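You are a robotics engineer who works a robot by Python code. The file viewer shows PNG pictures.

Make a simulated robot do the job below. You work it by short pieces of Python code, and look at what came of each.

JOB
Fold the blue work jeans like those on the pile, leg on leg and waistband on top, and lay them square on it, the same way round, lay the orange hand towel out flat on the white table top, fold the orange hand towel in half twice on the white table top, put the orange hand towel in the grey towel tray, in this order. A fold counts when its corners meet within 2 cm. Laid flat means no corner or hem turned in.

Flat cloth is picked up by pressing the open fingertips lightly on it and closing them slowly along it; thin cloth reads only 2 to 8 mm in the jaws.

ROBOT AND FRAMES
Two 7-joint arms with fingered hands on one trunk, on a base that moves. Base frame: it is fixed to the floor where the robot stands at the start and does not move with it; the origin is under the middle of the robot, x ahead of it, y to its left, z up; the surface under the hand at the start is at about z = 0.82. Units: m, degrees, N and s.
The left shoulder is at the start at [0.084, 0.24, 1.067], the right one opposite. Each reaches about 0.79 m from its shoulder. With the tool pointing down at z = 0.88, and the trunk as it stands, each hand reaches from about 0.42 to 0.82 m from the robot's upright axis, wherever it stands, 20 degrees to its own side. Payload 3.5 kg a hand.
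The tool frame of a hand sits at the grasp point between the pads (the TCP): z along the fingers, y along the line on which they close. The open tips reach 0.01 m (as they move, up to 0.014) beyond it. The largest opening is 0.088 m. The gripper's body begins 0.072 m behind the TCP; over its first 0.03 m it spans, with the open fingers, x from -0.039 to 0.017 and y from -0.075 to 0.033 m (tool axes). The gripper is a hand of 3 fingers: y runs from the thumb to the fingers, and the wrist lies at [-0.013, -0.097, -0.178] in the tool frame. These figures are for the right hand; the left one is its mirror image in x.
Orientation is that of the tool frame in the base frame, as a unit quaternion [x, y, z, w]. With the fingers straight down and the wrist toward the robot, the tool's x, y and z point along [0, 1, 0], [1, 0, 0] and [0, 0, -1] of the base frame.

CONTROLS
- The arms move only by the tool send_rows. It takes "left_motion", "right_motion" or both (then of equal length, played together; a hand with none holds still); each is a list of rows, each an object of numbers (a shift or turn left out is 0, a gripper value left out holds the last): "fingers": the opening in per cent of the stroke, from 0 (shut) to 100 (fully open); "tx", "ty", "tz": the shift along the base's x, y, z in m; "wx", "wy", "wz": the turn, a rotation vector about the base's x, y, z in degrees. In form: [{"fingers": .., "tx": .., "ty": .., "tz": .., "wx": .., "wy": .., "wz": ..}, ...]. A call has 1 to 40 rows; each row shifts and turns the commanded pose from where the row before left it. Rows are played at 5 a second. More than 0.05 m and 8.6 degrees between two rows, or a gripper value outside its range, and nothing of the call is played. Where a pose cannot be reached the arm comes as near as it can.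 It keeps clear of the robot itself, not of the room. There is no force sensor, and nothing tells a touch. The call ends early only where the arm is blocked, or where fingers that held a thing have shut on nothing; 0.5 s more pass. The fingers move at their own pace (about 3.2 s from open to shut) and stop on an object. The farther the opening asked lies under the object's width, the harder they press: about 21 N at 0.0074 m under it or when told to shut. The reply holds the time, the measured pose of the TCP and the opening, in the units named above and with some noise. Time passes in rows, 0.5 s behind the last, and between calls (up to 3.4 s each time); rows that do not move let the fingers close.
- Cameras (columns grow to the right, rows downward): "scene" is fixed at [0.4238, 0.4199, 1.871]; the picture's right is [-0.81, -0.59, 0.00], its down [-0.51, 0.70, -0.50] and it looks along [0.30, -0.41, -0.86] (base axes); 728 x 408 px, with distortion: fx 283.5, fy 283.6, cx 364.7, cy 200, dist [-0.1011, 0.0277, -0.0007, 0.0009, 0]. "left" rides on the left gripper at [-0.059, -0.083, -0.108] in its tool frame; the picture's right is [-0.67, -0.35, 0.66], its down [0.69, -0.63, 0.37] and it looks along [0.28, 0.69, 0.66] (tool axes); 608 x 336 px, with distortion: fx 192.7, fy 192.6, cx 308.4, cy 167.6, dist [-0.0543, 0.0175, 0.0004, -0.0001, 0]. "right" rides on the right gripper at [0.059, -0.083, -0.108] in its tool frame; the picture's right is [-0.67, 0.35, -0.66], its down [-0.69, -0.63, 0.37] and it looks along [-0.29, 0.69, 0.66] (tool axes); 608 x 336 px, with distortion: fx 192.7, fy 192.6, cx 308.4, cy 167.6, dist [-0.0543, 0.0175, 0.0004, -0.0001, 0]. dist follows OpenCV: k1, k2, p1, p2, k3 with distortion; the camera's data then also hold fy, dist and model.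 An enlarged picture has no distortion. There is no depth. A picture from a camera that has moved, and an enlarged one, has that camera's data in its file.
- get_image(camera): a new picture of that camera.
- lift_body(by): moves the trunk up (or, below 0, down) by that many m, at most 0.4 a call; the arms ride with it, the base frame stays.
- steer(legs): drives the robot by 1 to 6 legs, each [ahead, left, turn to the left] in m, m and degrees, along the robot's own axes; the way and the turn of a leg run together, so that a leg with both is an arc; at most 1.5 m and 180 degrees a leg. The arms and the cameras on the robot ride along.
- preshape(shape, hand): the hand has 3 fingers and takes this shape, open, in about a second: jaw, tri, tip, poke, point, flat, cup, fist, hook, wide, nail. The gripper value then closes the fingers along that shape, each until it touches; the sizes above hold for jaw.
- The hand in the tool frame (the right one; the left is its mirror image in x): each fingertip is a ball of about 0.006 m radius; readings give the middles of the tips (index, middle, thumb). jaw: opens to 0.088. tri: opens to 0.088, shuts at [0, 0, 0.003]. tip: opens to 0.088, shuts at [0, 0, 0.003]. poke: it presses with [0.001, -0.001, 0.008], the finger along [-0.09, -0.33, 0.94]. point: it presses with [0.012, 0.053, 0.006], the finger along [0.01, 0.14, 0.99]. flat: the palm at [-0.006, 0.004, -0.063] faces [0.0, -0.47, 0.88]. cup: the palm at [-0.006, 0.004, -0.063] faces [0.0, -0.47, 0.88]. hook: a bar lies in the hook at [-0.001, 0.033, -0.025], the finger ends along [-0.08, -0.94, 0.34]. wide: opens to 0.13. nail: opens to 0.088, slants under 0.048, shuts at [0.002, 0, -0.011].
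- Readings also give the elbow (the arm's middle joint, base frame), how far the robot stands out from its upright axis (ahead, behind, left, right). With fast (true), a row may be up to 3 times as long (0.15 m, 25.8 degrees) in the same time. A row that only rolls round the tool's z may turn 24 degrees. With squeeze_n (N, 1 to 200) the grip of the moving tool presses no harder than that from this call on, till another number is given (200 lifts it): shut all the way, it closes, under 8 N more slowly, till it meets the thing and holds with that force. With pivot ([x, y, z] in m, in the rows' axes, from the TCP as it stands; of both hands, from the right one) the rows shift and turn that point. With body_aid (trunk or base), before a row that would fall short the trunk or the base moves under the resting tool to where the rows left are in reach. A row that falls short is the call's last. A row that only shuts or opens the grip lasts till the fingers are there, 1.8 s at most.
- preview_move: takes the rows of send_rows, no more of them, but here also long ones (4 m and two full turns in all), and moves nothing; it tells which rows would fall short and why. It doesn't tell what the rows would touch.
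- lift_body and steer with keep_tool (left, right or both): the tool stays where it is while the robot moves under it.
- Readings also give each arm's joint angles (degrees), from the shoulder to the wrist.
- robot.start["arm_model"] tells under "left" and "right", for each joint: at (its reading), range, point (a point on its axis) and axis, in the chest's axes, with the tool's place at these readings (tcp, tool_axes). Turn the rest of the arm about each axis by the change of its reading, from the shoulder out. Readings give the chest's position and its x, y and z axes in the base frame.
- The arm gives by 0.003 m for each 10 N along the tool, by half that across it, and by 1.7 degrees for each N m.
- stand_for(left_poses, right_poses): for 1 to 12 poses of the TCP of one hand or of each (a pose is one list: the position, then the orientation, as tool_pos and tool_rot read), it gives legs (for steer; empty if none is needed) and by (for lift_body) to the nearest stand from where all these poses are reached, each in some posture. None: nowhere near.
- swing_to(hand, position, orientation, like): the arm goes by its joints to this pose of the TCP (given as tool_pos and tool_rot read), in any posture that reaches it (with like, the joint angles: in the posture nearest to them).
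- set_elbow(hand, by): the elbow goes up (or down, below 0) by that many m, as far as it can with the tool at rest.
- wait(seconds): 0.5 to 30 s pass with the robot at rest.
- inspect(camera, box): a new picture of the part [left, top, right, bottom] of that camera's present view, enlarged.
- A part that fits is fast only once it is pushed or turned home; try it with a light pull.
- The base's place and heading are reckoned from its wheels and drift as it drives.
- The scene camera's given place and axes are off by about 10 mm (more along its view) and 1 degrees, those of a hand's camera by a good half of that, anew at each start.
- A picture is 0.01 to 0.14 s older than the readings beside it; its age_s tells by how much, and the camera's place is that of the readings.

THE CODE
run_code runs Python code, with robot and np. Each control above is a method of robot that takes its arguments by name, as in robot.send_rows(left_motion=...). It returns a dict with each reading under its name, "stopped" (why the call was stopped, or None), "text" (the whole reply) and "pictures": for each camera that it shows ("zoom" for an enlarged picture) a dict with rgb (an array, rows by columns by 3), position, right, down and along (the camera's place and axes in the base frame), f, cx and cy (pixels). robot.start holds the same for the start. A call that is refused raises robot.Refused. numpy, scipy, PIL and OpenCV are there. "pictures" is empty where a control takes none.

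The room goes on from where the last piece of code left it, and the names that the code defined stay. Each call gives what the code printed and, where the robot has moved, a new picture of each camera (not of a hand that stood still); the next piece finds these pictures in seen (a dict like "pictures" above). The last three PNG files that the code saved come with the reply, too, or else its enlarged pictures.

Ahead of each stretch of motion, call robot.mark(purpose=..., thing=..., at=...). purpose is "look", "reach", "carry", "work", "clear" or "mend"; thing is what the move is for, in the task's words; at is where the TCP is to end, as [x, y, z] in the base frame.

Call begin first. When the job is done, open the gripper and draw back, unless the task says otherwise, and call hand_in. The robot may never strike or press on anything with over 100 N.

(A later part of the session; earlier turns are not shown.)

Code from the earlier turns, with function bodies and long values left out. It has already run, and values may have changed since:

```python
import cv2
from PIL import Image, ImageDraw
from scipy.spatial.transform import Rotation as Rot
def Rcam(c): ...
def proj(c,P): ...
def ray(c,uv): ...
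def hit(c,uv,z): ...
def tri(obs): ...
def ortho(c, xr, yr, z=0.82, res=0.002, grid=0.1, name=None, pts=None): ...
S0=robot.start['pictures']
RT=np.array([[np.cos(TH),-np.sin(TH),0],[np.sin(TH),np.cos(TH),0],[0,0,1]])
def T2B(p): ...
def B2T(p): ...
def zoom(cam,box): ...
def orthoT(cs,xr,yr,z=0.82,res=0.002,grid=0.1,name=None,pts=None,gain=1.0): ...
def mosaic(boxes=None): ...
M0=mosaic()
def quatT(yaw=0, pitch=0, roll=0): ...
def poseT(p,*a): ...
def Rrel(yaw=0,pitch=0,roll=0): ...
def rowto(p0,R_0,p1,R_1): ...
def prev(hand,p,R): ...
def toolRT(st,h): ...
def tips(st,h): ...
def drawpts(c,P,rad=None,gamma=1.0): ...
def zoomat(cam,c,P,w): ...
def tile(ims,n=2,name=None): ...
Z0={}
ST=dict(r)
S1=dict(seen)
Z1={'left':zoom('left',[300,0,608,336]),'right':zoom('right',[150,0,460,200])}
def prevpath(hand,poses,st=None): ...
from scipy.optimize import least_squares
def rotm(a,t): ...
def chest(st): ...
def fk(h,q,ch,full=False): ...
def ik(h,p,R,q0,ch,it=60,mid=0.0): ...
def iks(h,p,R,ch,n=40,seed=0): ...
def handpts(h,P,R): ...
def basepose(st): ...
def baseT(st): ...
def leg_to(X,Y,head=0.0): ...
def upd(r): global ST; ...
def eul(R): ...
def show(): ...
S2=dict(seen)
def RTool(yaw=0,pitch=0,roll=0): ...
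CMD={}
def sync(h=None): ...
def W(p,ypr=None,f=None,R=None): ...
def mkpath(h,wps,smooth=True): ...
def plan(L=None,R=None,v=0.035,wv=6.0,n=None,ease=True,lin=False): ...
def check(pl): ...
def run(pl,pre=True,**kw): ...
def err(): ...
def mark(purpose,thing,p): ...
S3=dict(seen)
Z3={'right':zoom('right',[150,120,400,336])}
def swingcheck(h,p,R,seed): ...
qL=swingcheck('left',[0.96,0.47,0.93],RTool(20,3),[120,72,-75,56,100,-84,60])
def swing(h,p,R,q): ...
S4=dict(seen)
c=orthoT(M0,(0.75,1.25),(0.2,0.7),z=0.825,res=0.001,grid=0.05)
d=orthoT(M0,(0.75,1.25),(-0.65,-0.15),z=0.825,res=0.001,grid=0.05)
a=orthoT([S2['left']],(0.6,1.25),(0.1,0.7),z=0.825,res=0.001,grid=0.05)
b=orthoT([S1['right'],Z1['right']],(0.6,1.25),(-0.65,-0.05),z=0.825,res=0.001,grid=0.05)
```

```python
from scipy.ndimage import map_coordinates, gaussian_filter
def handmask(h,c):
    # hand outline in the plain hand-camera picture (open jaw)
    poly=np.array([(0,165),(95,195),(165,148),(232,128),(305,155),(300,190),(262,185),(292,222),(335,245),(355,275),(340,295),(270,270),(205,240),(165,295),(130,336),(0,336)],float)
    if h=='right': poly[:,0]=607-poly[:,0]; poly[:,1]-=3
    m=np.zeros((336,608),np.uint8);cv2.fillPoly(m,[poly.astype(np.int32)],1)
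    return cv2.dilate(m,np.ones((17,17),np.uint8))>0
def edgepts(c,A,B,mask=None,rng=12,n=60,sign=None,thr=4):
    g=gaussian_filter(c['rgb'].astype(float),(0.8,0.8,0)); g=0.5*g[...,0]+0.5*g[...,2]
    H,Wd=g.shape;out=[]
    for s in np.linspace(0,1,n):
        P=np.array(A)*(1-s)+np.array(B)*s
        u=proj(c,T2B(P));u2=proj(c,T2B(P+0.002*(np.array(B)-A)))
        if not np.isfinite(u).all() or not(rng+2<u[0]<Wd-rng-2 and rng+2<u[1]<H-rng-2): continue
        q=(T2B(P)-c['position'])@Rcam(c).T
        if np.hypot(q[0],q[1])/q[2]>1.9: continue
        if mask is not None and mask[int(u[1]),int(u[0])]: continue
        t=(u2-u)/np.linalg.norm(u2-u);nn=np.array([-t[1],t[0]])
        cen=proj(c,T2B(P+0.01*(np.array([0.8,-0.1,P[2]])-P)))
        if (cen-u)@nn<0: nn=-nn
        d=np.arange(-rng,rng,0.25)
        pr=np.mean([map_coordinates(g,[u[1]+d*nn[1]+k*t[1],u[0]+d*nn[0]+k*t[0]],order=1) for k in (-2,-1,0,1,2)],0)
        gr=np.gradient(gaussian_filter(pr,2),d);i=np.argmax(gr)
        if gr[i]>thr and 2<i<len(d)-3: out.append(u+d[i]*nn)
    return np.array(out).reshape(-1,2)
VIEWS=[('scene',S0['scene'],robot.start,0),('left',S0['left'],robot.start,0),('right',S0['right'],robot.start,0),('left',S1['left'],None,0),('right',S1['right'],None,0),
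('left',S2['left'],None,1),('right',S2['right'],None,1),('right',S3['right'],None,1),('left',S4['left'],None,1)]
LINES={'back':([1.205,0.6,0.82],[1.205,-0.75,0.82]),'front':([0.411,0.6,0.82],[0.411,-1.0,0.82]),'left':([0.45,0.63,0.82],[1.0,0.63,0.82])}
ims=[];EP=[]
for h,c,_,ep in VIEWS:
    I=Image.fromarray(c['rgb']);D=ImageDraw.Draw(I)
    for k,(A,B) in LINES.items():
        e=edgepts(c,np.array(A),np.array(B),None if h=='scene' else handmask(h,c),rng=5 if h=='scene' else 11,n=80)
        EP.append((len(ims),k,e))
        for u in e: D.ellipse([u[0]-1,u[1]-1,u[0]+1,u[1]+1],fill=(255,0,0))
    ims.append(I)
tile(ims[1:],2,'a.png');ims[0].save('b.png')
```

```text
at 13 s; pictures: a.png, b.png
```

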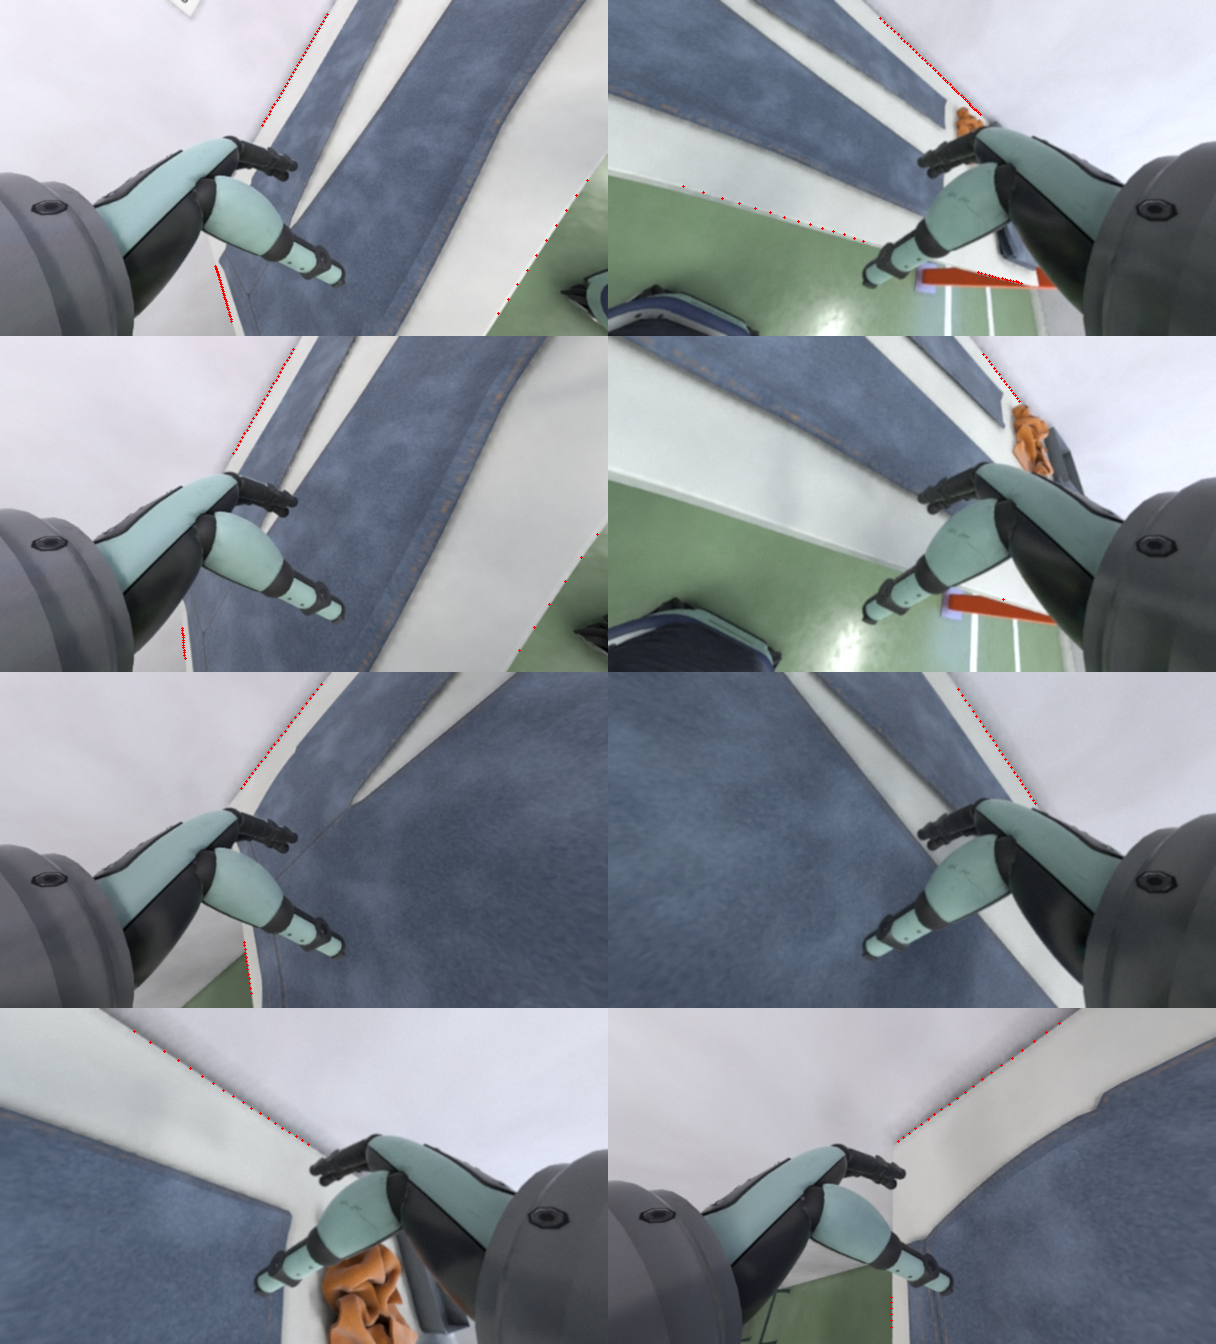

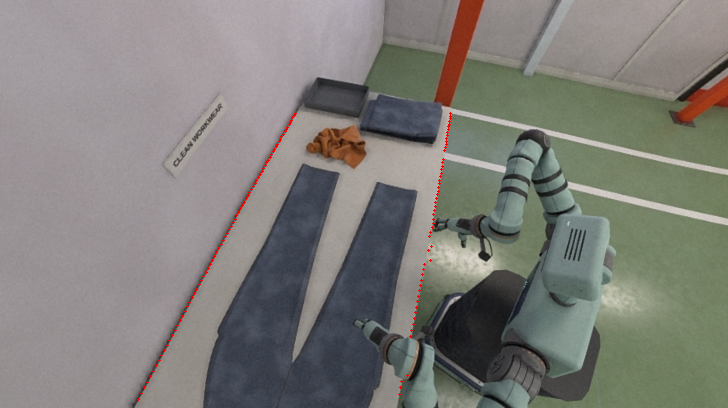

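```python
def corrcam(c,d,drift=None):
    # d: 3 shifts, 3 turns (rad) in the camera's own axes; drift: (dx,dy,dth) taking the odometry frame to the fixed one
    c2=dict(c);R=Rcam(c).T
    p=np.asarray(c['position'])+R@d[:3];R=R@Rot.from_rotvec(d[3:6]).as_matrix()
    if drift is not None:
        Q=rotm([0,0,1],drift[2]);p=Q@p+np.array([drift[0],drift[1],0]);R=Q@R
    c2['position']=p;c2['right'],c2['down'],c2['along']=R.T
    return c2
def nray(c,uv):
    return ray(c,uv)@Rcam(c).T
def pix(c,T,z): return proj(c,T2B([T[0],T[1],z]))
PTS={'crotch':[(0,pix(S0['scene'],(0.770,0.321),0.825)),(5,pix(S2['left'],(0.767,0.314),0.825)),(1,pix(S0['left'],(0.769,0.323),0.82))],
'notch':[(0,pix(S0['scene'],(1.049,0.324),0.825)),(8,pix(S4['left'],(1.044,0.318),0.825)),(5,pix(S2['left'],(1.053,0.315),0.825))],
'hem':[(0,pix(S0['scene'],(1.038,-0.451),0.825)),(7,pix(S3['right'],(1.019,-0.461),0.825)),(4,pix(S1['right'],(1.034,-0.455),0.825))],
'tow':[(0,pix(S0['scene'],(0.801,-0.484),0.825)),(4,pix(S1['right'],(0.765,-0.468),0.825))]}
PR={k:[(i,nray(VIEWS[i][1],uv)) for i,uv in v] for k,v in PTS.items()}
ER=[(i,k,np.array([nray(VIEWS[i][1],u) for u in e])) for i,k,e in EP if len(e)>2 and not(k=='left' and i in(1,3))]
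tl,tr=tips(robot.start,'left'),tips(robot.start,'right')
TIPOBS=[(0,Z0['sright'],tr[2],(499,296),6),(0,Z0['sright'],tr[0],(263,168),6),(1,Z0['left'],tl[0],(272,77),4),(1,Z0['left'],tl[1],(254,97),4),(2,Z0['right'],tr[0],(322,70),4),(2,Z0['right'],tr[1],(338,92),4)]
TIPR=[(i,nray(c,uv),P,s/c['f']) for i,c,P,uv,s in TIPOBS]
def unpack(x): return dict(scene=x[0:6],left=x[6:12],right=x[12:18],drift=x[18:21],z=x[21],back=x[22],front=x[23],lft=x[24],ang=x[25],thick=x[26],pts=x[27:].reshape(-1,3))
def resid(x,verb=False):
    u=unpack(x);r=[]
    cams=[corrcam(c,u[h],u['drift'] if ep else None) for h,c,_,ep in VIEWS]
    r+=list(u['scene']/np.array([.007,.007,.015,.012,.012,.012]))+list(u['left']/np.array([.004,.004,.008,.008,.008,.008]))+list(u['right']/np.array([.004,.004,.008,.008,.008,.008]))+list(u['drift']/np.array([.005,.005,.008]))+[(u['z']-0.82)/0.005,(u['thick']-0.03)/0.01]
    Q=RT@rotm([0,0,1],u['ang'])
    for i,k,rays in ER:
        c=cams[i];z=u['z']-(u['thick'] if k=='front' and i>0 else 0)
        P0=Q@([u[k],0,z] if k!='left' else [0,u['lft'],z]);dv=Q@([0,1,0] if k!='left' else [1,0,0])
        n=np.cross(P0-c['position'],dv);n/=np.linalg.norm(n)
        e=(rays@Rcam(c))@n*c['f']
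        if verb: print(i,k,np.median(e).round(2),e.std().round(2))
        r+=list(np.clip(e,-50,50)/0.5*np.sqrt(3/len(e)))
    for (k,v),P in zip(PR.items(),u['pts']):
        r.append((P[2]-u['z']-0.007)/0.004)
        for i,ry in v:
            c=cams[i];d=T2B(P)-c['position'];d=Rcam(c)@d/np.linalg.norm(d);e=(d-ry)*c['f']
            if verb: print(k,i,e.round(2))
            r+=list(e/(0.5 if i==0 else 1.0))
    for i,ry,P,s in TIPR:
        c=cams[i];d=P-c['position'];d=Rcam(c)@d/np.linalg.norm(d);r+=list((d-ry)/s)
        if verb: print('tip',i,((d-ry)/s).round(2))
    return np.array(r)
x0=np.r_[np.zeros(21),0.82,1.205,0.411,0.63,0,0.03,0.77,0.32,0.826,1.049,0.32,0.826,1.038,-0.45,0.826,0.8,-0.484,0.826]
so=least_squares(resid,x0,loss='soft_l1',x_scale=0.01);CAL=unpack(so.x);resid(so.x,True)
sd=unpack(np.sqrt(np.diag(np.linalg.inv(so.jac.T@so.jac))))
for k,v in CAL.items(): print(k,np.round(v,4),'sd',np.round(sd[k],4) if k!='pts' else '')
```

```text
0 back -0.01 0.11
0 front 0.32 0.92
1 back 0.04 0.07
1 front 0.14 0.08
2 back -0.1 0.1
2 front -0.02 0.34
3 back -0.08 0.08
3 front -0.16 0.07
4 back 0.03 0.08
5 back 0.05 0.08
5 left 0.09 0.08
6 back 0.08 0.07
7 back -0.07 0.1
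8 back 0.05 0.09
8 left -0.04 0.08
crotch 0 [ 0.25 -0.14  0.15]
crotch 5 [-0.34  0.18  0.11]
crotch 1 [-0.53 -0.19  0.01]
notch 0 [-0.15  0.37 -0.27]
notch 8 [ 0.45 -0.39 -0.58]
notch 5 [-0.17  0.31  0.13]
hem 0 [-0.02 -0.02 -0.01]
hem 7 [-0.24 -0.18  0.02]
hem 4 [0.05 1.41 0.8 ]
tow 0 [-0.    0.1   0.01]
tow 4 [ 0.64 -0.13 -0.36]
tip 0 [-0.5  -0.42  0.25]
tip 0 [-0.25 -0.14  0.08]
tip 1 [-0.11 -0.68 -0.02]
tip 1 [ 0.52 -0.17  0.07]
tip 2 [-0.17  0.7   0.03]
tip 2 [ 0.27 -0.21 -0.02]
scene [-0.0019  0.0008 -0.0007 -0.0002  0.0084  0.0001] sd [0.0058 0.0042 0.0039 0.0041 0.0053 0.0042]
left [ 0.0024 -0.0054  0.0005 -0.0102  0.0063  0.0054] sd [0.0015 0.0017 0.0024 0.0039 0.0036 0.0036]
right [ 0.0033  0.001   0.0014  0.0158 -0.0021 -0.0009] sd [0.0015 0.0016 0.0042 0.0047 0.0043 0.0033]
drift [-0.0002  0.      0.0109] sd [0.0026 0.0032 0.0041]
z 0.8173 sd 0.0031
back 1.2041 sd 0.0042
front 0.4043 sd 0.0018
lft 0.6368 sd 0.0057
ang -0.0043 sd 0.004
thick 0.0128 sd 0.0095
pts [[ 0.7641  0.3188  0.8218]
 [ 1.044   0.3235  0.8209]
 [ 1.0259 -0.4485  0.8305]
 [ 0.7927 -0.487   0.8217]] sd
at 13 s; pictures: none, as the robot has not moved
```

```python
DRIFT=np.array(CAL['drift']);ZT=0.8173
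def invd(d):
    Q=rotm([0,0,1],-d[2]);t=-Q@np.array([d[0],d[1],0]);return np.array([t[0],t[1],-d[2]])
def cal(name,c): return corrcam(c,CAL[name],invd(DRIFT) if name=='scene' else None)
def pic(name): return cal(name,robot.get_image(camera=name)['pictures'][name])
def zm(name,box): return cal(name,zoom(name,box))
M0c=[cal('scene',c) for c in M0]
a=orthoT([cal('left',S4['left'])],(0.85,1.15),(0.25,0.7),z=0.823,res=0.0007,grid=0.05)
b=orthoT([cal('right',Z3['right'])],(0.85,1.15),(-0.65,-0.2),z=0.823,res=0.0007,grid=0.05)
tile([a,b],2,'a.png')
orthoT(M0c,(0.35,1.25),(-0.85,0.65),z=0.823,res=0.0011,grid=0.05,name='b.png',gain=1.3)
```

```text
at 13 s; pictures: a.png, b.png
```

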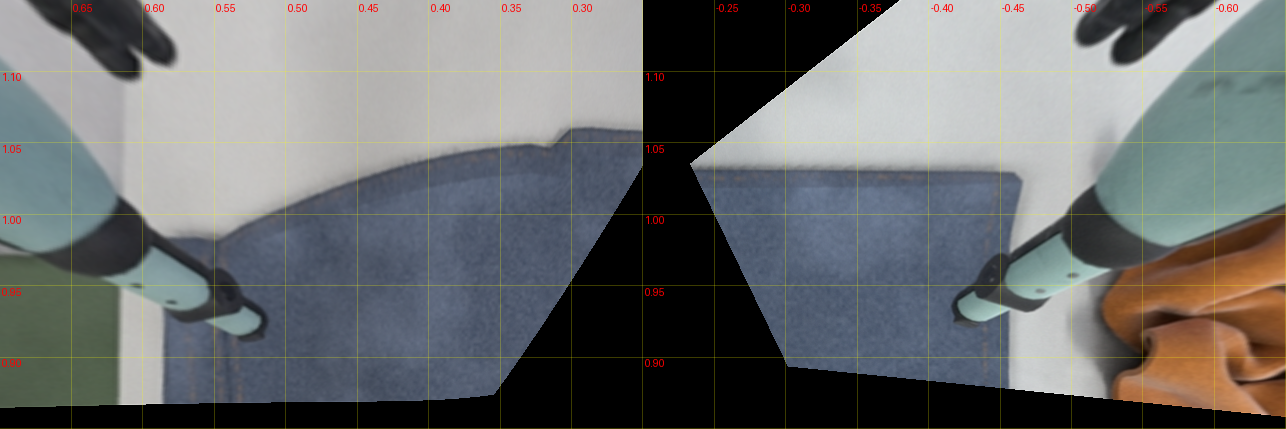

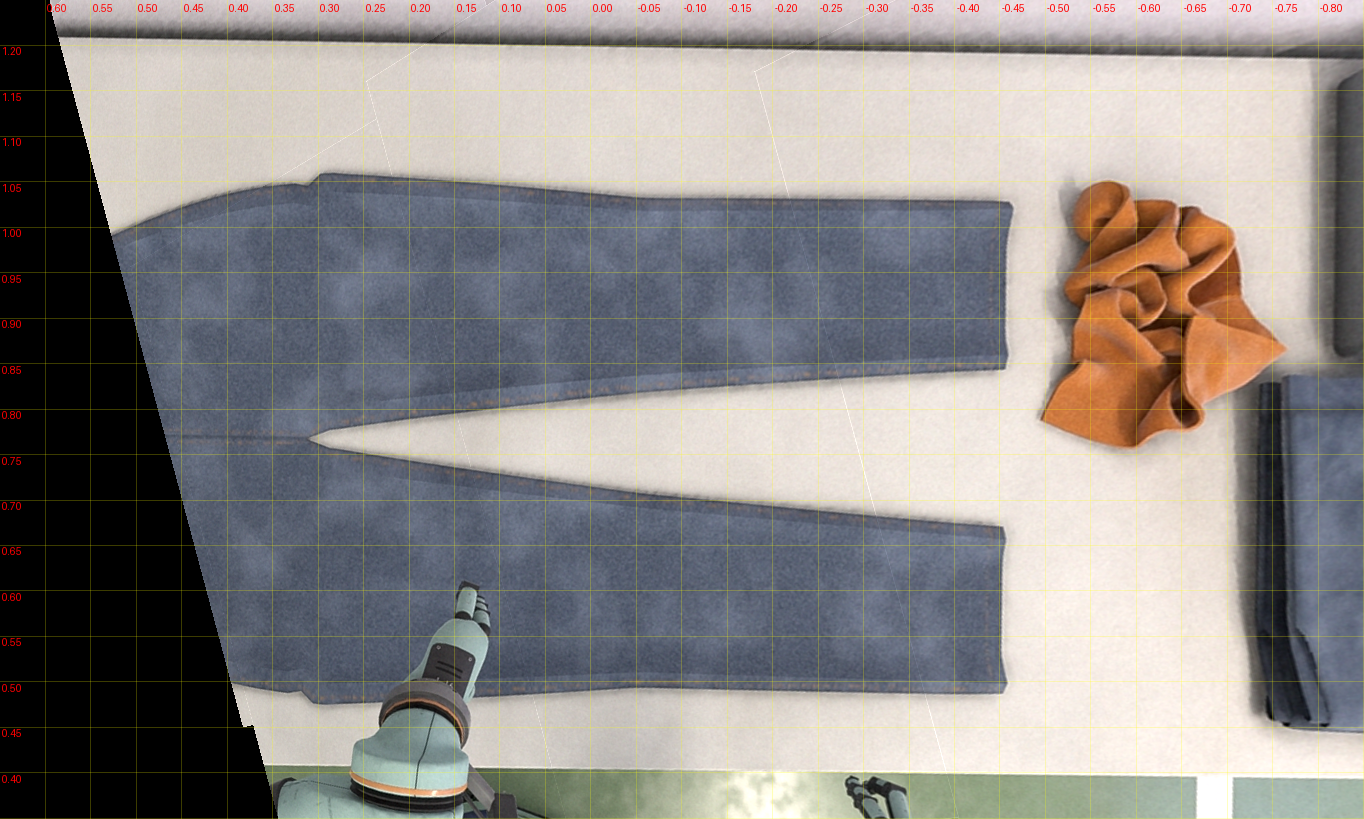

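```python
pl=plan(L=[W([0.992,0.464,0.875],(20,0,0),62),W([0.997,0.463,0.842],(20,0,0),52)],R=[W([1.003,-0.398,0.875],(-18,1,0),62),W([1.008,-0.40,0.842],(-18,0,0),52)],v=0.02)
print(check(pl),len(pl['left']['rows']))
mark('reach','blue work jeans',[0.997,0.463,0.83])
run(pl);show();err()
def handviews(name='a.png',w=300,hs=('left','right')):
    ims=[]
    for h in hs:
        c=zm(h,[304-w/2,336-w*336/608-30,304+w/2,306]);ims.append(drawpts(c,tips(ST,h),0.006,0.75))
    tile(ims,2,name)
handviews()
```

```text
['every row is in reach'] 7
NOTE left joints allow a turn about the tool's z of [20.0, -30.0]
NOTE right joints allow a turn about the tool's z of [30.0, -10.0]
t 15.3 base (array([0.1958, 0.0247]), np.float64(-0.4)) chest z 0.9288
left [0.9971 0.4631 0.8428] ypr [19.7 -0.1 -0. ] gap 0.0454 q [112, 65, -68, 40, 98, -78, 45] elb [0.61 0.42 0.97] 
    tips [[-0.0049, 0.0292, 0.0042], [0.0096, 0.0289, 0.0029], [0.0001, -0.0297, 0.0028]]
right [ 1.0073 -0.4     0.8414] ypr [-17.9   0.1   0.4] gap 0.0445 q [117, 60, -80, 34, 105, -73, 41] elb [ 0.62 -0.35  0.98] 
    tips [[0.005, 0.0278, 0.0027], [-0.0085, 0.0288, 0.0031], [-0.0002, -0.0292, 0.0016]]
left meas-cmd mm [0.1 0.1 0.8]
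right meas-cmd mm [-0.7 -0.  -0.6]
at 15 s; pictures: scene, right, left, a.png
```

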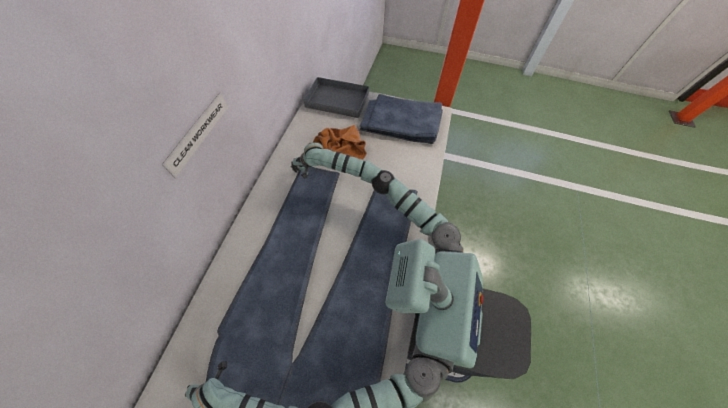

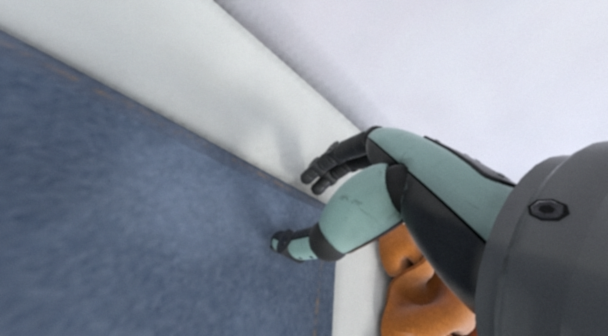

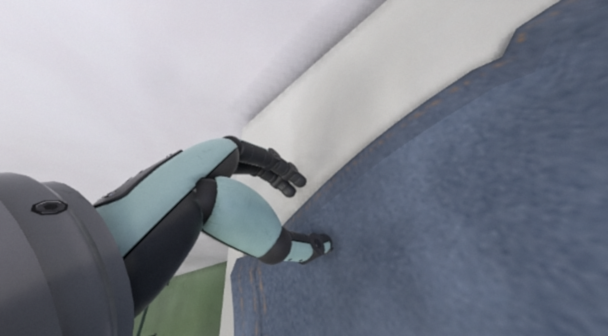

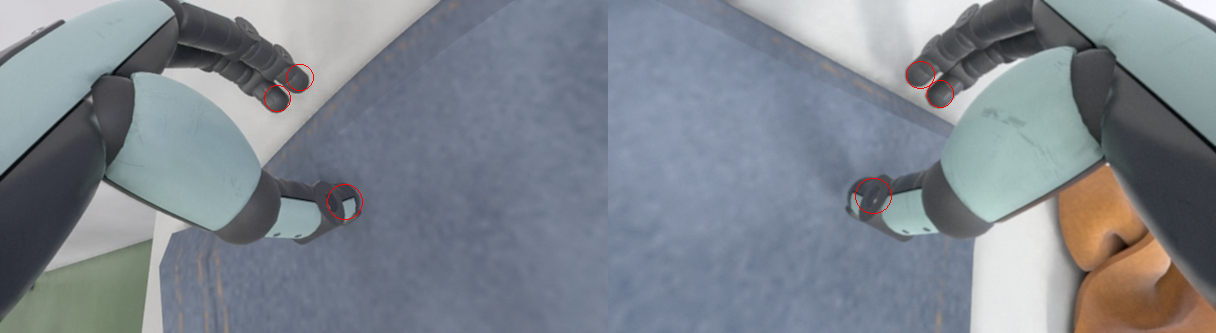

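```python
pl=plan(L=[W([0.997,0.463,0.828])],R=[W([1.008,-0.40,0.828])],n=4)
run(pl);show();err();handviews()
```

```text
NOTE left joints allow a turn about the tool's z of [20.0, -40.0]
NOTE right joints allow a turn about the tool's z of [30.0, -20.0]
t 16.9 base (array([0.1958, 0.0247]), np.float64(-0.4)) chest z 0.9293
left [0.9962 0.4632 0.8312] ypr [19.7 -0.3 -0.1] gap 0.0448 q [110, 65, -68, 40, 97, -77, 45] elb [0.61 0.42 0.97] 
    tips [[-0.0049, 0.0292, 0.0042], [0.0096, 0.0289, 0.0029], [0.0002, -0.0289, 0.0033]]
right [ 1.0055 -0.3998  0.8309] ypr [-17.9   0.    0.2] gap 0.0445 q [116, 60, -80, 35, 105, -72, 41] elb [ 0.62 -0.36  0.98] 
    tips [[0.005, 0.0278, 0.0027], [-0.0085, 0.0288, 0.0031], [0.0003, -0.0285, 0.0021]]
left meas-cmd mm [-0.8  0.2  3.2]
right meas-cmd mm [-2.5  0.2  2.9]
at 17 s; pictures: scene, right, left, a.png
```

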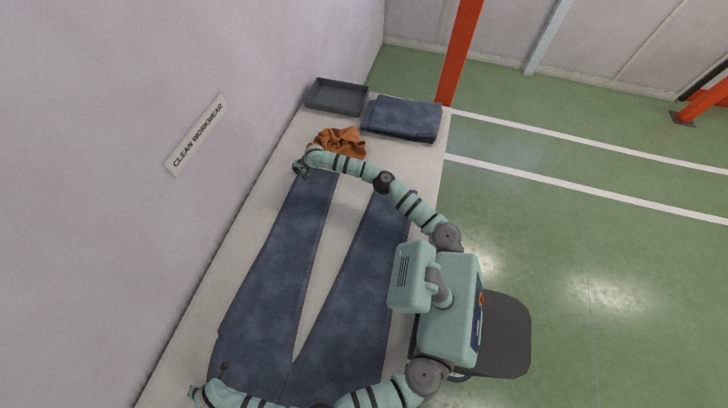

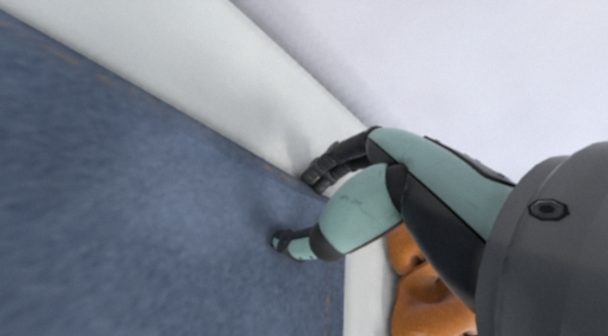

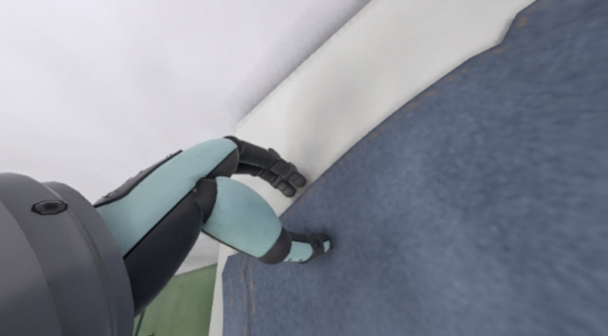

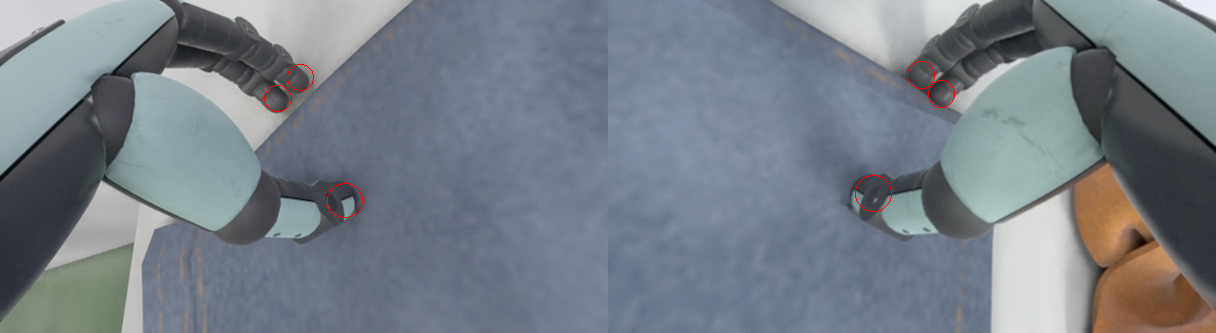

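```python
def ydir(yaw): return np.array([np.cos(np.radians(yaw)),np.sin(np.radians(yaw)),0])
pL=np.array([0.997,0.463,0.829])-0.018*ydir(20);pR=np.array([1.008,-0.40,0.829])-0.018*ydir(-18)
pl=plan(L=[W(pL,None,0)],R=[W(pR,None,0)],n=13,ease=False)
for h in pl: 
    for k in range(3):
        pl[h]['rows'].append(dict(fingers=0))
    for key in('p','R','f'): pl[h][key]=np.concatenate([pl[h][key]]+[pl[h][key][-1:]]*3)
run(pl);show();err();handviews()
```

```text
NOTE left joints allow a turn about the tool's z of [40.0, -50.0]
NOTE right joints allow a turn about the tool's z of [40.0, -30.0]
t 20.6 base (array([0.1958, 0.0247]), np.float64(-0.4)) chest z 0.929
left [0.979  0.4566 0.8311] ypr [19.7 -0.   0. ] gap 0.0 q [109, 71, -68, 53, 97, -78, 52] elb [0.59 0.45 0.97] 
    tips [[-0.0056, 0.0017, 0.0018], [0.0089, 0.0064, 0.0031], [0.0019, 0.0007, 0.0001]]
right [ 0.9881 -0.3951  0.8306] ypr [-18.1   0.    0.2] gap 0.0067 q [115, 67, -81, 49, 102, -72, 49] elb [ 0.6  -0.39  0.98] 
    tips [[0.0093, 0.0089, 0.0031], [-0.0088, 0.0089, 0.0035], [0.0011, -0.0025, -0.0003]]
left meas-cmd mm [-1.1 -0.2  2.1]
right meas-cmd mm [-2.8 -0.6  1.6]
at 22 s; pictures: scene, right, left, a.png
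```

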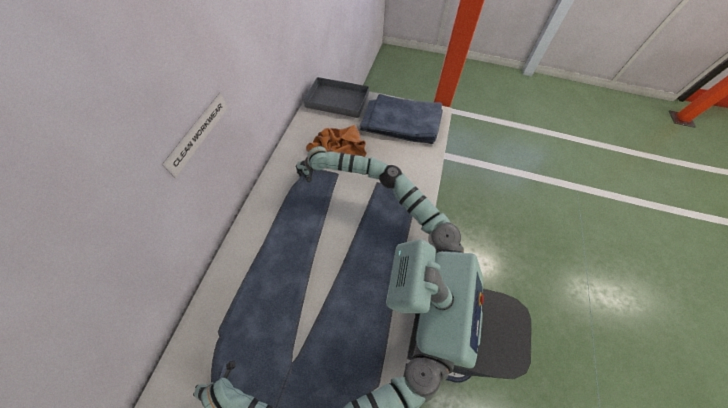

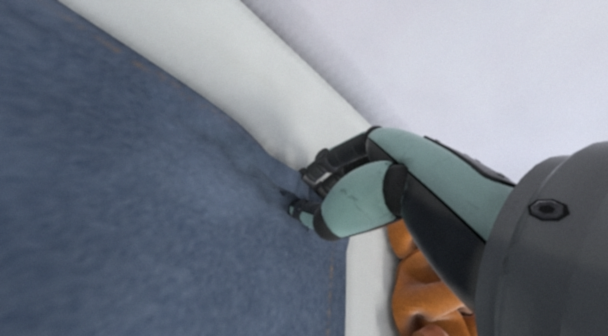

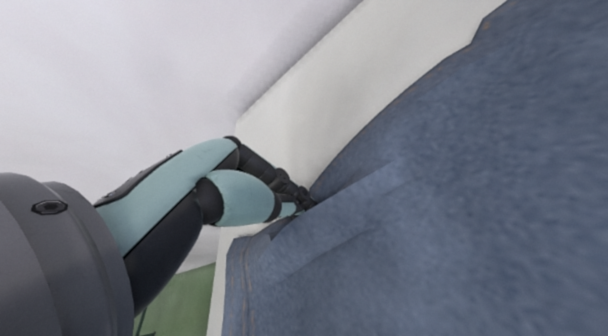

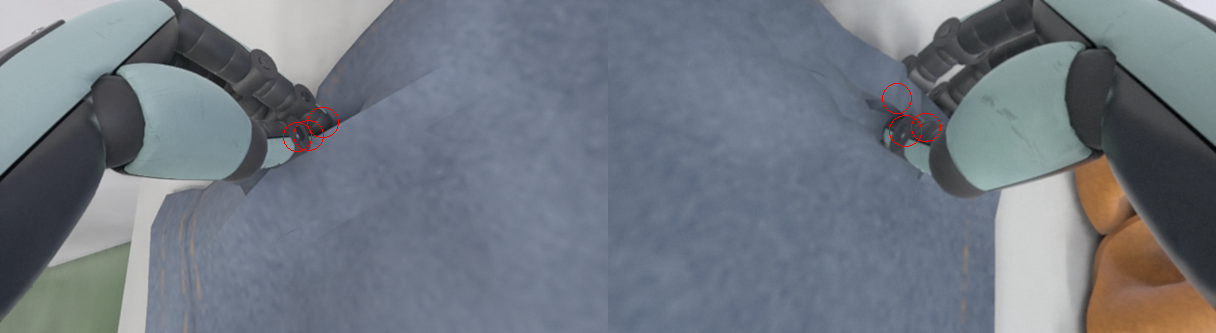

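```python
a=zm('left',[240,160,380,250]);b=zm('right',[240,150,380,240])
c=zm('scene',[165,340,285,408]);d=zm('scene',[275,140,355,200])
tile([drawpts(k,[],gamma=0.7) for k in (a,b,c,d)],2,'a.png')
```

```text
at 25 s; pictures: a.png
```

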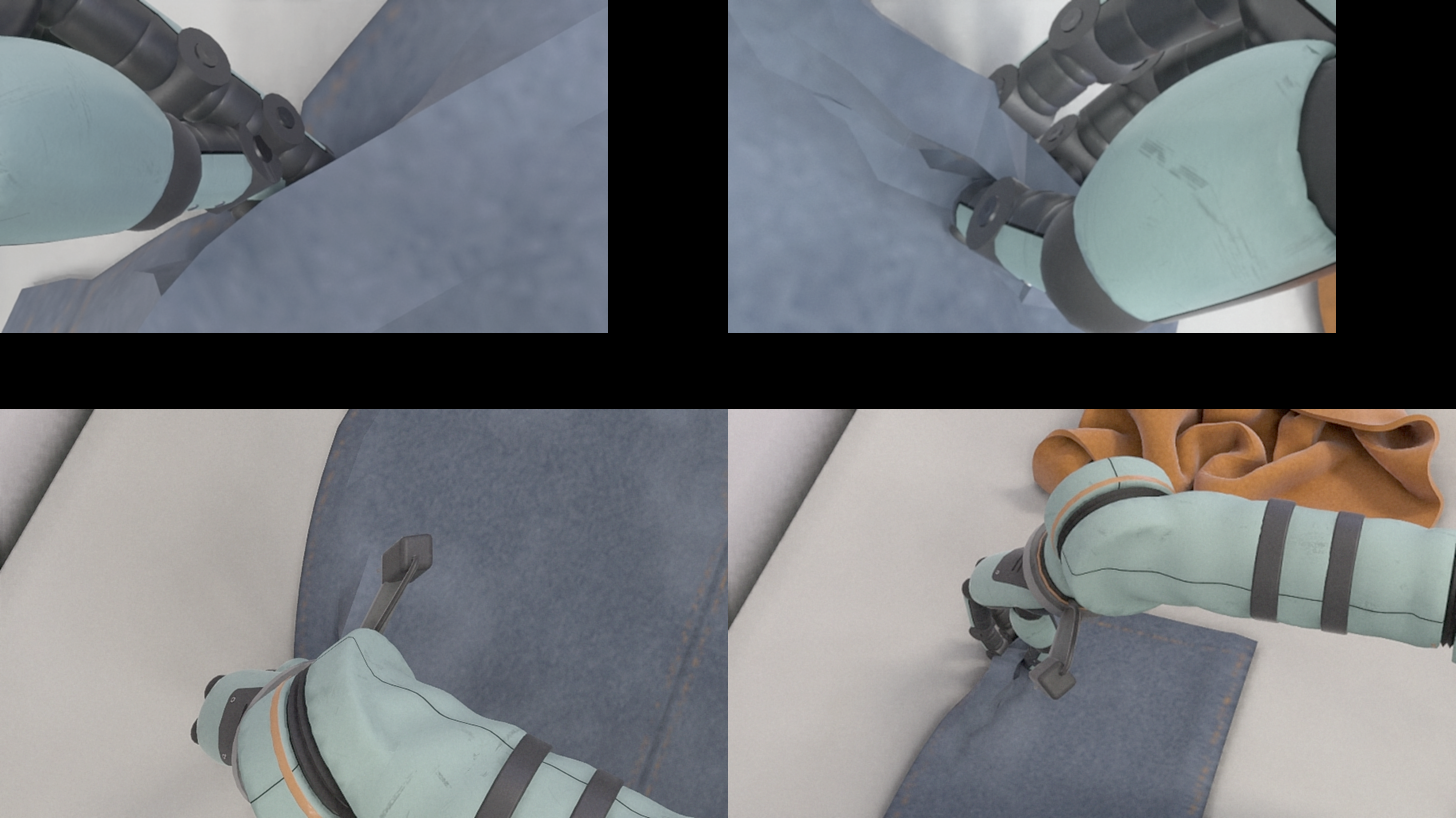

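```python
mark('work','blue work jeans',pL+[-0.005,0,0.03])
pl=plan(L=[W(pL+[-0.005,0,0.03])],R=[W(pR+[-0.005,0,0.03])],n=4)
run(pl);show();err();handviews()
```

```text
STOPPED stopped in row 2 (left hand): the held thing left the tool; the commanded pose is now the measured one
NOTE left joints allow a turn about the tool's z of [40.0, -50.0]
NOTE right joints allow a turn about the tool's z of [40.0, -30.0]
NOTE stopped in row 2 (left hand) the held thing left the tool; the commanded pose is now the measured one
clock: 26.7
left_tool_pos: [0.7603, 0.7661, 0.8368]
left_tool_rot: [0.423, 0.906, 0.0, -0.001]
left_finger_gap: 0.0
left_shape: jaw
left_fingertips: [[-0.005, -0.0018, 0.0024], [0.0107, 0.0, 0.0041], [0.0025, 0.0034, 0.001]]
left_joint angles: [110.5, 71.5, -70.8, 53.2, 98.1, -77.9, 52.4]
left_elbow: [0.402, 0.624, 0.975]
right_tool_pos: [1.0636, -0.0297, 0.8354]
right_tool_rot: [0.693, 0.721, 0.001, -0.002]
right_finger_gap: 0.0065
right_shape: jaw
right_fingertips: [[0.0093, 0.0089, 0.0031], [-0.0088, 0.0089, 0.0035], [0.0011, -0.0025, -0.0003]]
right_joint angles: [116.0, 67.1, -80.7, 49.0, 102.9, -73.4, 49.4]
right_elbow: [0.697, -0.156, 0.986]
left joints allow a turn about the tool's z of: [40.0, -50.0]
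right joints allow a turn about the tool's z of: [40.0, -30.0]
trunk travel left (down, up): [-0.036, 0.419]
robot x, y, heading: [0.1752, 0.0908, 19.8]
stands out: [0.84, 0.25, 0.49, 0.47]
chest position: [0.2784, 0.1257, 0.9288]
chest axes: [[0.8419, 0.3005, -0.4483], [-0.3361, 0.9418, 0.0], [0.4222, 0.1507, 0.8939]]
stopped in row 2 (left hand): the held thing left the tool; the commanded pose is now the measured one
t 26.7 base (array([0.1958, 0.0247]), np.float64(-0.4)) chest z 0.9288
left [0.9781 0.4564 0.8368] ypr [19.7 -0.   0.1] gap 0.0 q [110, 72, -71, 53, 98, -78, 52] elb [0.59 0.45 0.98] 
    tips [[-0.005, -0.0018, 0.0024], [0.0107, 0.0, 0.0041], [0.0025, 0.0034, 0.001]]
right [ 0.9879 -0.3951  0.8354] ypr [-17.9  -0.1   0.2] gap 0.0065 q [116, 67, -81, 49, 103, -73, 49] elb [ 0.6  -0.39  0.99] 
    tips [[0.0093, 0.0089, 0.0031], [-0.0088, 0.0089, 0.0035], [0.0011, -0.0025, -0.0003]]
left meas-cmd mm [0. 0. 0.]
right meas-cmd mm [0. 0. 0.]
at 28 s; pictures: scene, right, left, a.png
```

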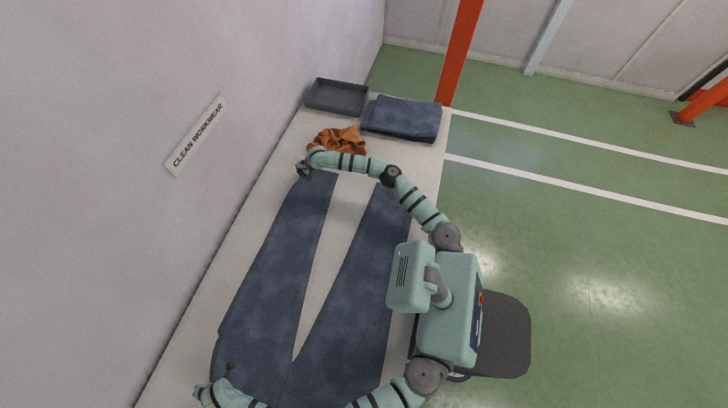

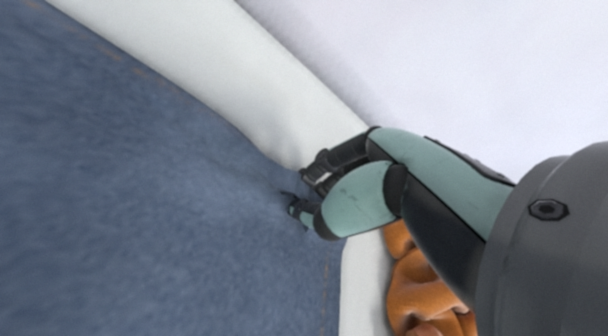

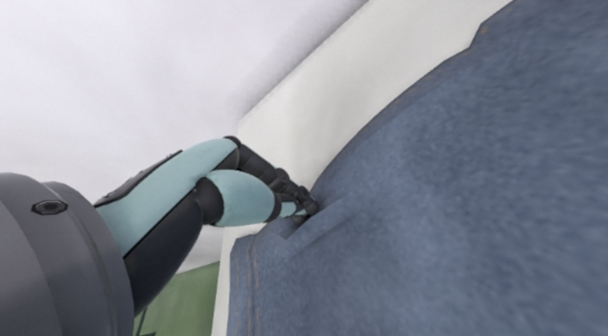

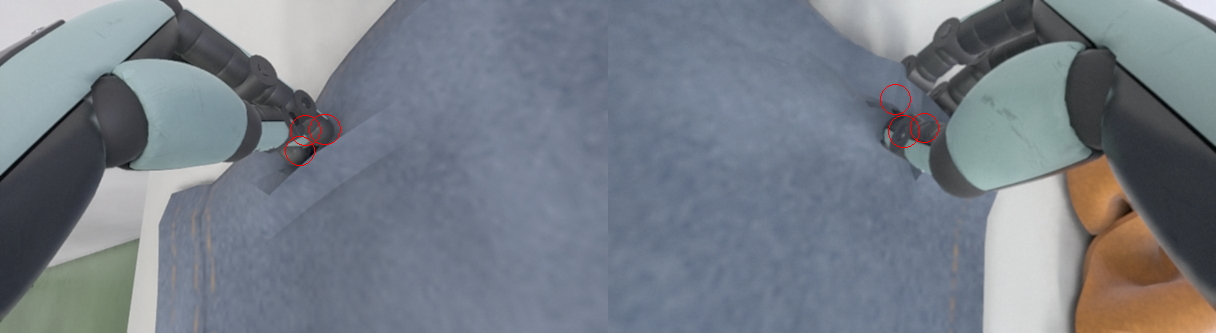

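```python
mark('mend','blue work jeans',[0.975,0.455,0.86])
pl=plan(L=[W([0.977,0.456,0.855],None,10),W([0.972,0.454,0.862],None,66)],n=9,ease=False)
run(pl);show();err()
a=zm('left',[170,110,470,310]);drawpts(a,tips(ST,'left'),0.006,0.7).save('a.png')
orthoT([pic('left'),a],(0.85,1.15),(0.25,0.7),z=0.825,res=0.0006,grid=0.05,name='b.png',gain=1.2)
```

```text
NOTE left joints allow a turn about the tool's z of [40.0, -50.0]
t 31.4 base (array([0.1958, 0.0247]), np.float64(-0.4)) chest z 0.929
left [0.9716 0.4544 0.862 ] ypr [19.7 -0.1 -0. ] gap 0.0452 q [113, 72, -70, 54, 99, -82, 54] elb [0.59 0.45 0.98] 
    tips [[-0.0048, 0.0309, 0.0044], [0.0096, 0.0316, 0.0029], [-0.0002, -0.0308, 0.0031]]
right [ 0.9878 -0.3949  0.8357] ypr [-17.9  -0.1   0.2] gap 0.0065 q [116, 67, -81, 49, 103, -73, 49] elb [ 0.6  -0.39  0.99] 
    tips [[0.0093, 0.0089, 0.0031], [-0.0088, 0.0089, 0.0035], [0.0011, -0.0025, -0.0003]]
left meas-cmd mm [-0.4  0.4  0. ]
right meas-cmd mm [-0.1  0.3  0.3]
at 31 s; pictures: scene, left, a.png, b.png
```

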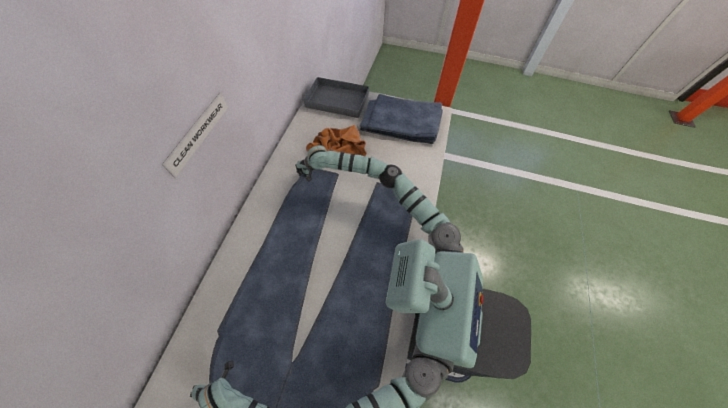

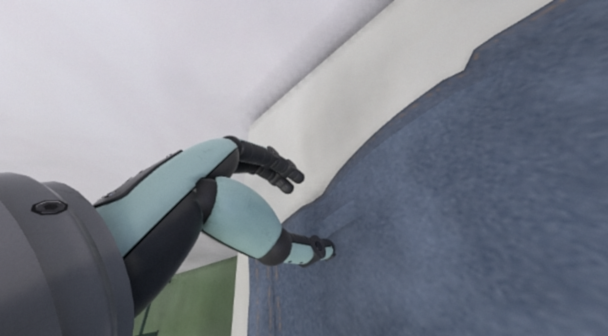

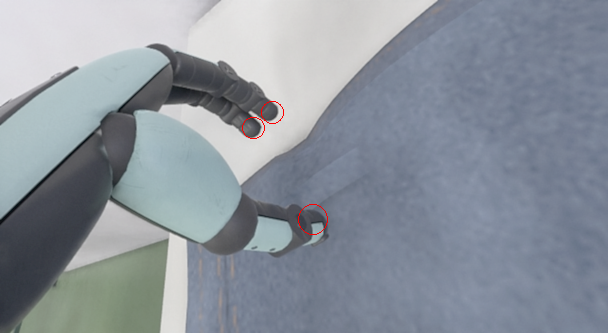

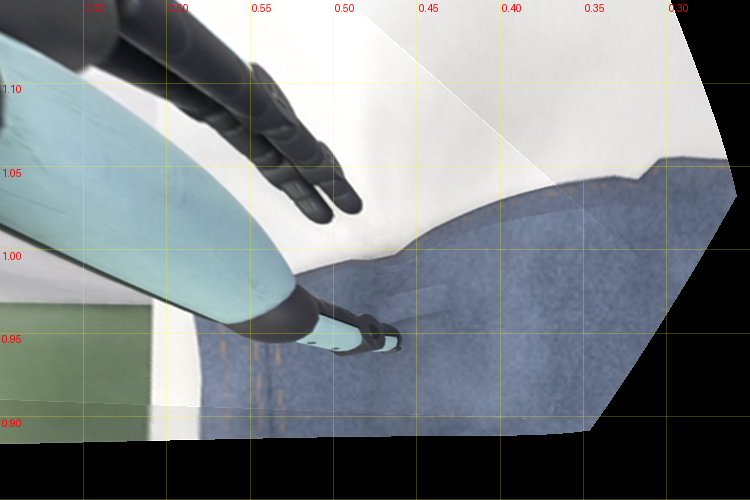

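```python
def hold(pl,k):
    for h in pl:
        f=pl[h]['rows'][-1]['fingers']
        for i in range(k): pl[h]['rows'].append(dict(fingers=f))
        for key in('p','R','f'): pl[h][key]=np.concatenate([pl[h][key]]+[pl[h][key][-1:]]*k)
    return pl
_upd=upd
def upd(r):
    global ST
    ST={**ST,**r}
    if r.get('stopped'): print('STOPPED',r['stopped'])
    for k,v in r.items():
        if k not in robot.start and 'allow a turn' not in k: print('NOTE',k,v)
    return r
pL=np.array([0.996,0.465,0.829])-0.044*ydir(20)
pl=plan(L=[W(pL+[0,0,0.018],(20,0,0),66),W(pL,None,66)],n=6)
run(pl);show();err();handviews(hs=('left',))
```

```text
t 33.1 base (array([0.1958, 0.0247]), np.float64(-0.4)) chest z 0.9293
left [0.9534 0.45   0.8316] ypr [19.7  0.1  0. ] gap 0.0597 q [108, 77, -70, 65, 97, -78, 59] elb [0.57 0.47 0.98] 
    tips [[-0.0044, 0.0347, 0.0032], [0.0094, 0.0346, 0.0029], [0.0, -0.0362, 0.0026]]
right [ 0.9873 -0.395   0.8359] ypr [-17.9  -0.1   0.2] gap 0.0055 q [116, 67, -81, 49, 103, -73, 49] elb [ 0.6  -0.39  0.99] 
    tips [[0.0091, 0.0068, 0.0024], [-0.0088, 0.0089, 0.0035], [0.0011, -0.0025, -0.0003]]
left meas-cmd mm [-1.2  0.   2.6]
right meas-cmd mm [-0.6  0.1  0.5]
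at 33 s; pictures: scene, left, a.png
```

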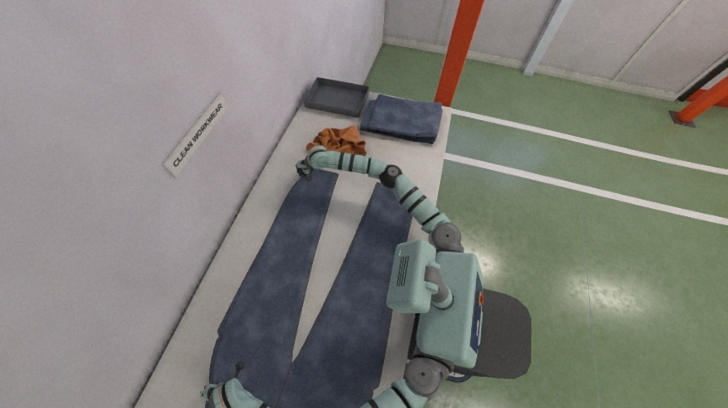

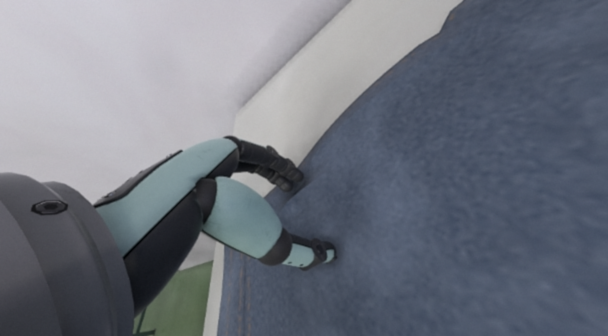

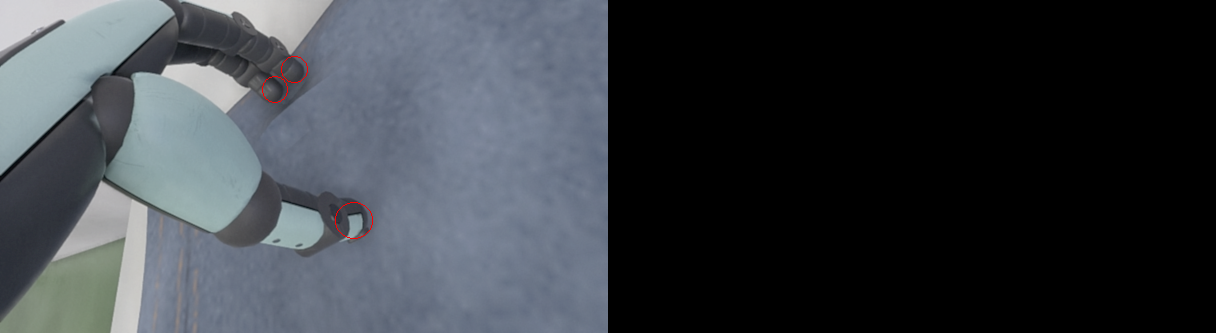

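```python
pL=pL-0.004*ydir(20)
pl=hold(plan(L=[W(pL,None,0)],n=15,ease=False),3)
run(pl);show();err();handviews()
```

```text
t 38.1 base (array([0.1958, 0.0247]), np.float64(-0.4)) chest z 0.9291
left [0.9501 0.4461 0.8313] ypr [19.7  0.  -0.1] gap 0.0093 q [108, 78, -70, 67, 97, -79, 61] elb [0.57 0.47 0.98] 
    tips [[-0.002, 0.0102, 0.0031], [0.0086, 0.0109, 0.002], [0.0005, -0.0045, 0.0004]]
right [ 0.9874 -0.3954  0.8356] ypr [-17.9  -0.1   0.2] gap 0.0053 q [116, 67, -81, 49, 103, -73, 49] elb [ 0.6  -0.39  0.99] 
    tips [[0.0091, 0.0068, 0.0024], [-0.0102, 0.009, 0.0036], [0.0011, -0.0025, -0.0003]]
left meas-cmd mm [-0.8 -2.5  2.3]
right meas-cmd mm [-0.5 -0.2  0.2]
at 38 s; pictures: scene, left, a.png
```

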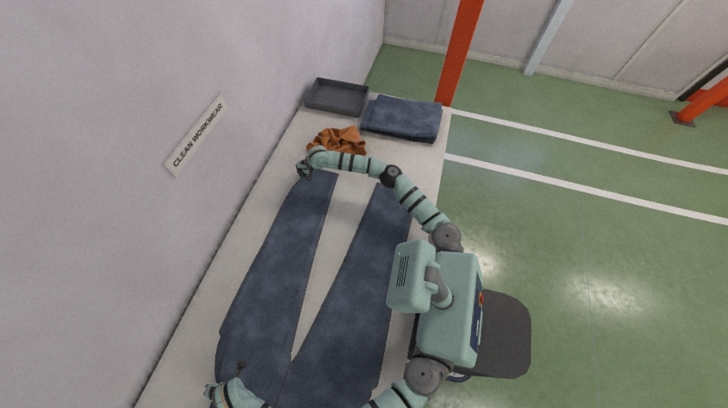

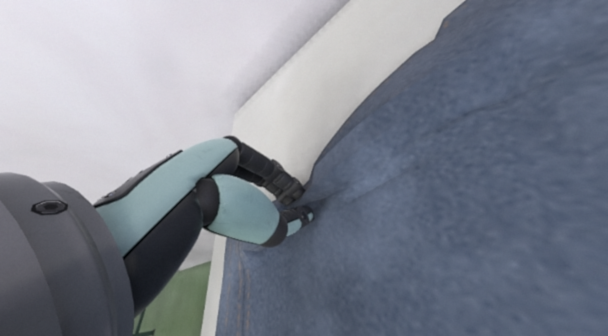

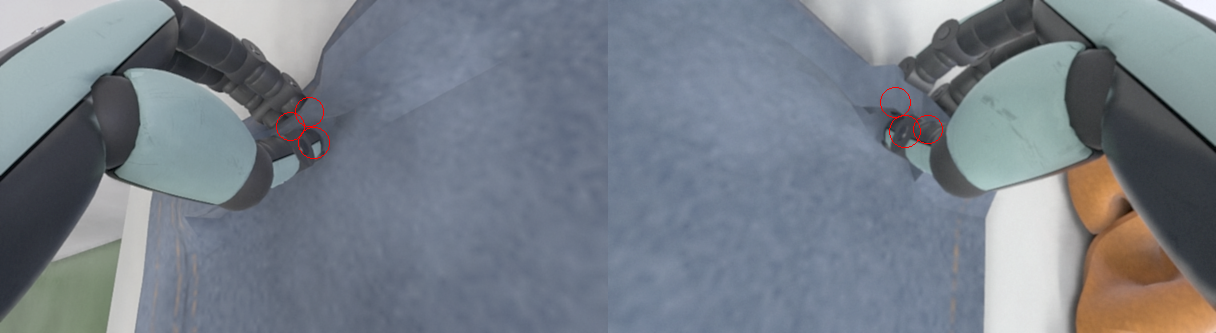

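```python
mark('work','blue work jeans',[0.845,0.449,0.965])
pl=plan(L=[W([0.935,0.447,0.875],(17,4,0)),W([0.895,0.448,0.925],(12,12,0)),W([0.845,0.449,0.965],(5,20,0))],
        R=[W([0.97,-0.396,0.895],(-15,4,0)),W([0.915,-0.397,0.965],(-10,12,0)),W([0.838,-0.398,1.015],(-4,20,0))],v=0.022)
print(check(pl),len(pl['left']['rows']))
run(pl);show();err()
a=zm('scene',[160,130,460,408]);drawpts(a,[],gamma=0.7).save('a.png')
```

```text
['every row is in reach'] 14
t 41.4 base (array([0.1958, 0.0247]), np.float64(-0.4)) chest z 0.9291
left [0.8437 0.4473 0.9642] ypr [ 5.3 19.7  0.1] gap 0.0072 q [107, 108, -60, 102, 98, -66, 54] elb [0.43 0.54 1.02] 
    tips [[-0.0028, 0.0108, 0.0025], [0.0086, 0.0109, 0.002], [-0.0001, -0.0033, 0.0006]]
right [ 0.8366 -0.3967  1.0148] ypr [-4.2 19.9 -0. ] gap 0.0051 q [124, 104, -68, 98, 104, -75, 52] elb [ 0.44 -0.49  1.03] 
    tips [[0.0091, 0.0068, 0.0024], [-0.0099, 0.0083, 0.0013], [0.0011, -0.0025, -0.0003]]
left meas-cmd mm [-1.3 -1.7 -0.8]
right meas-cmd mm [-1.4  1.3 -0.2]
at 42 s; pictures: scene, right, left, a.png
```

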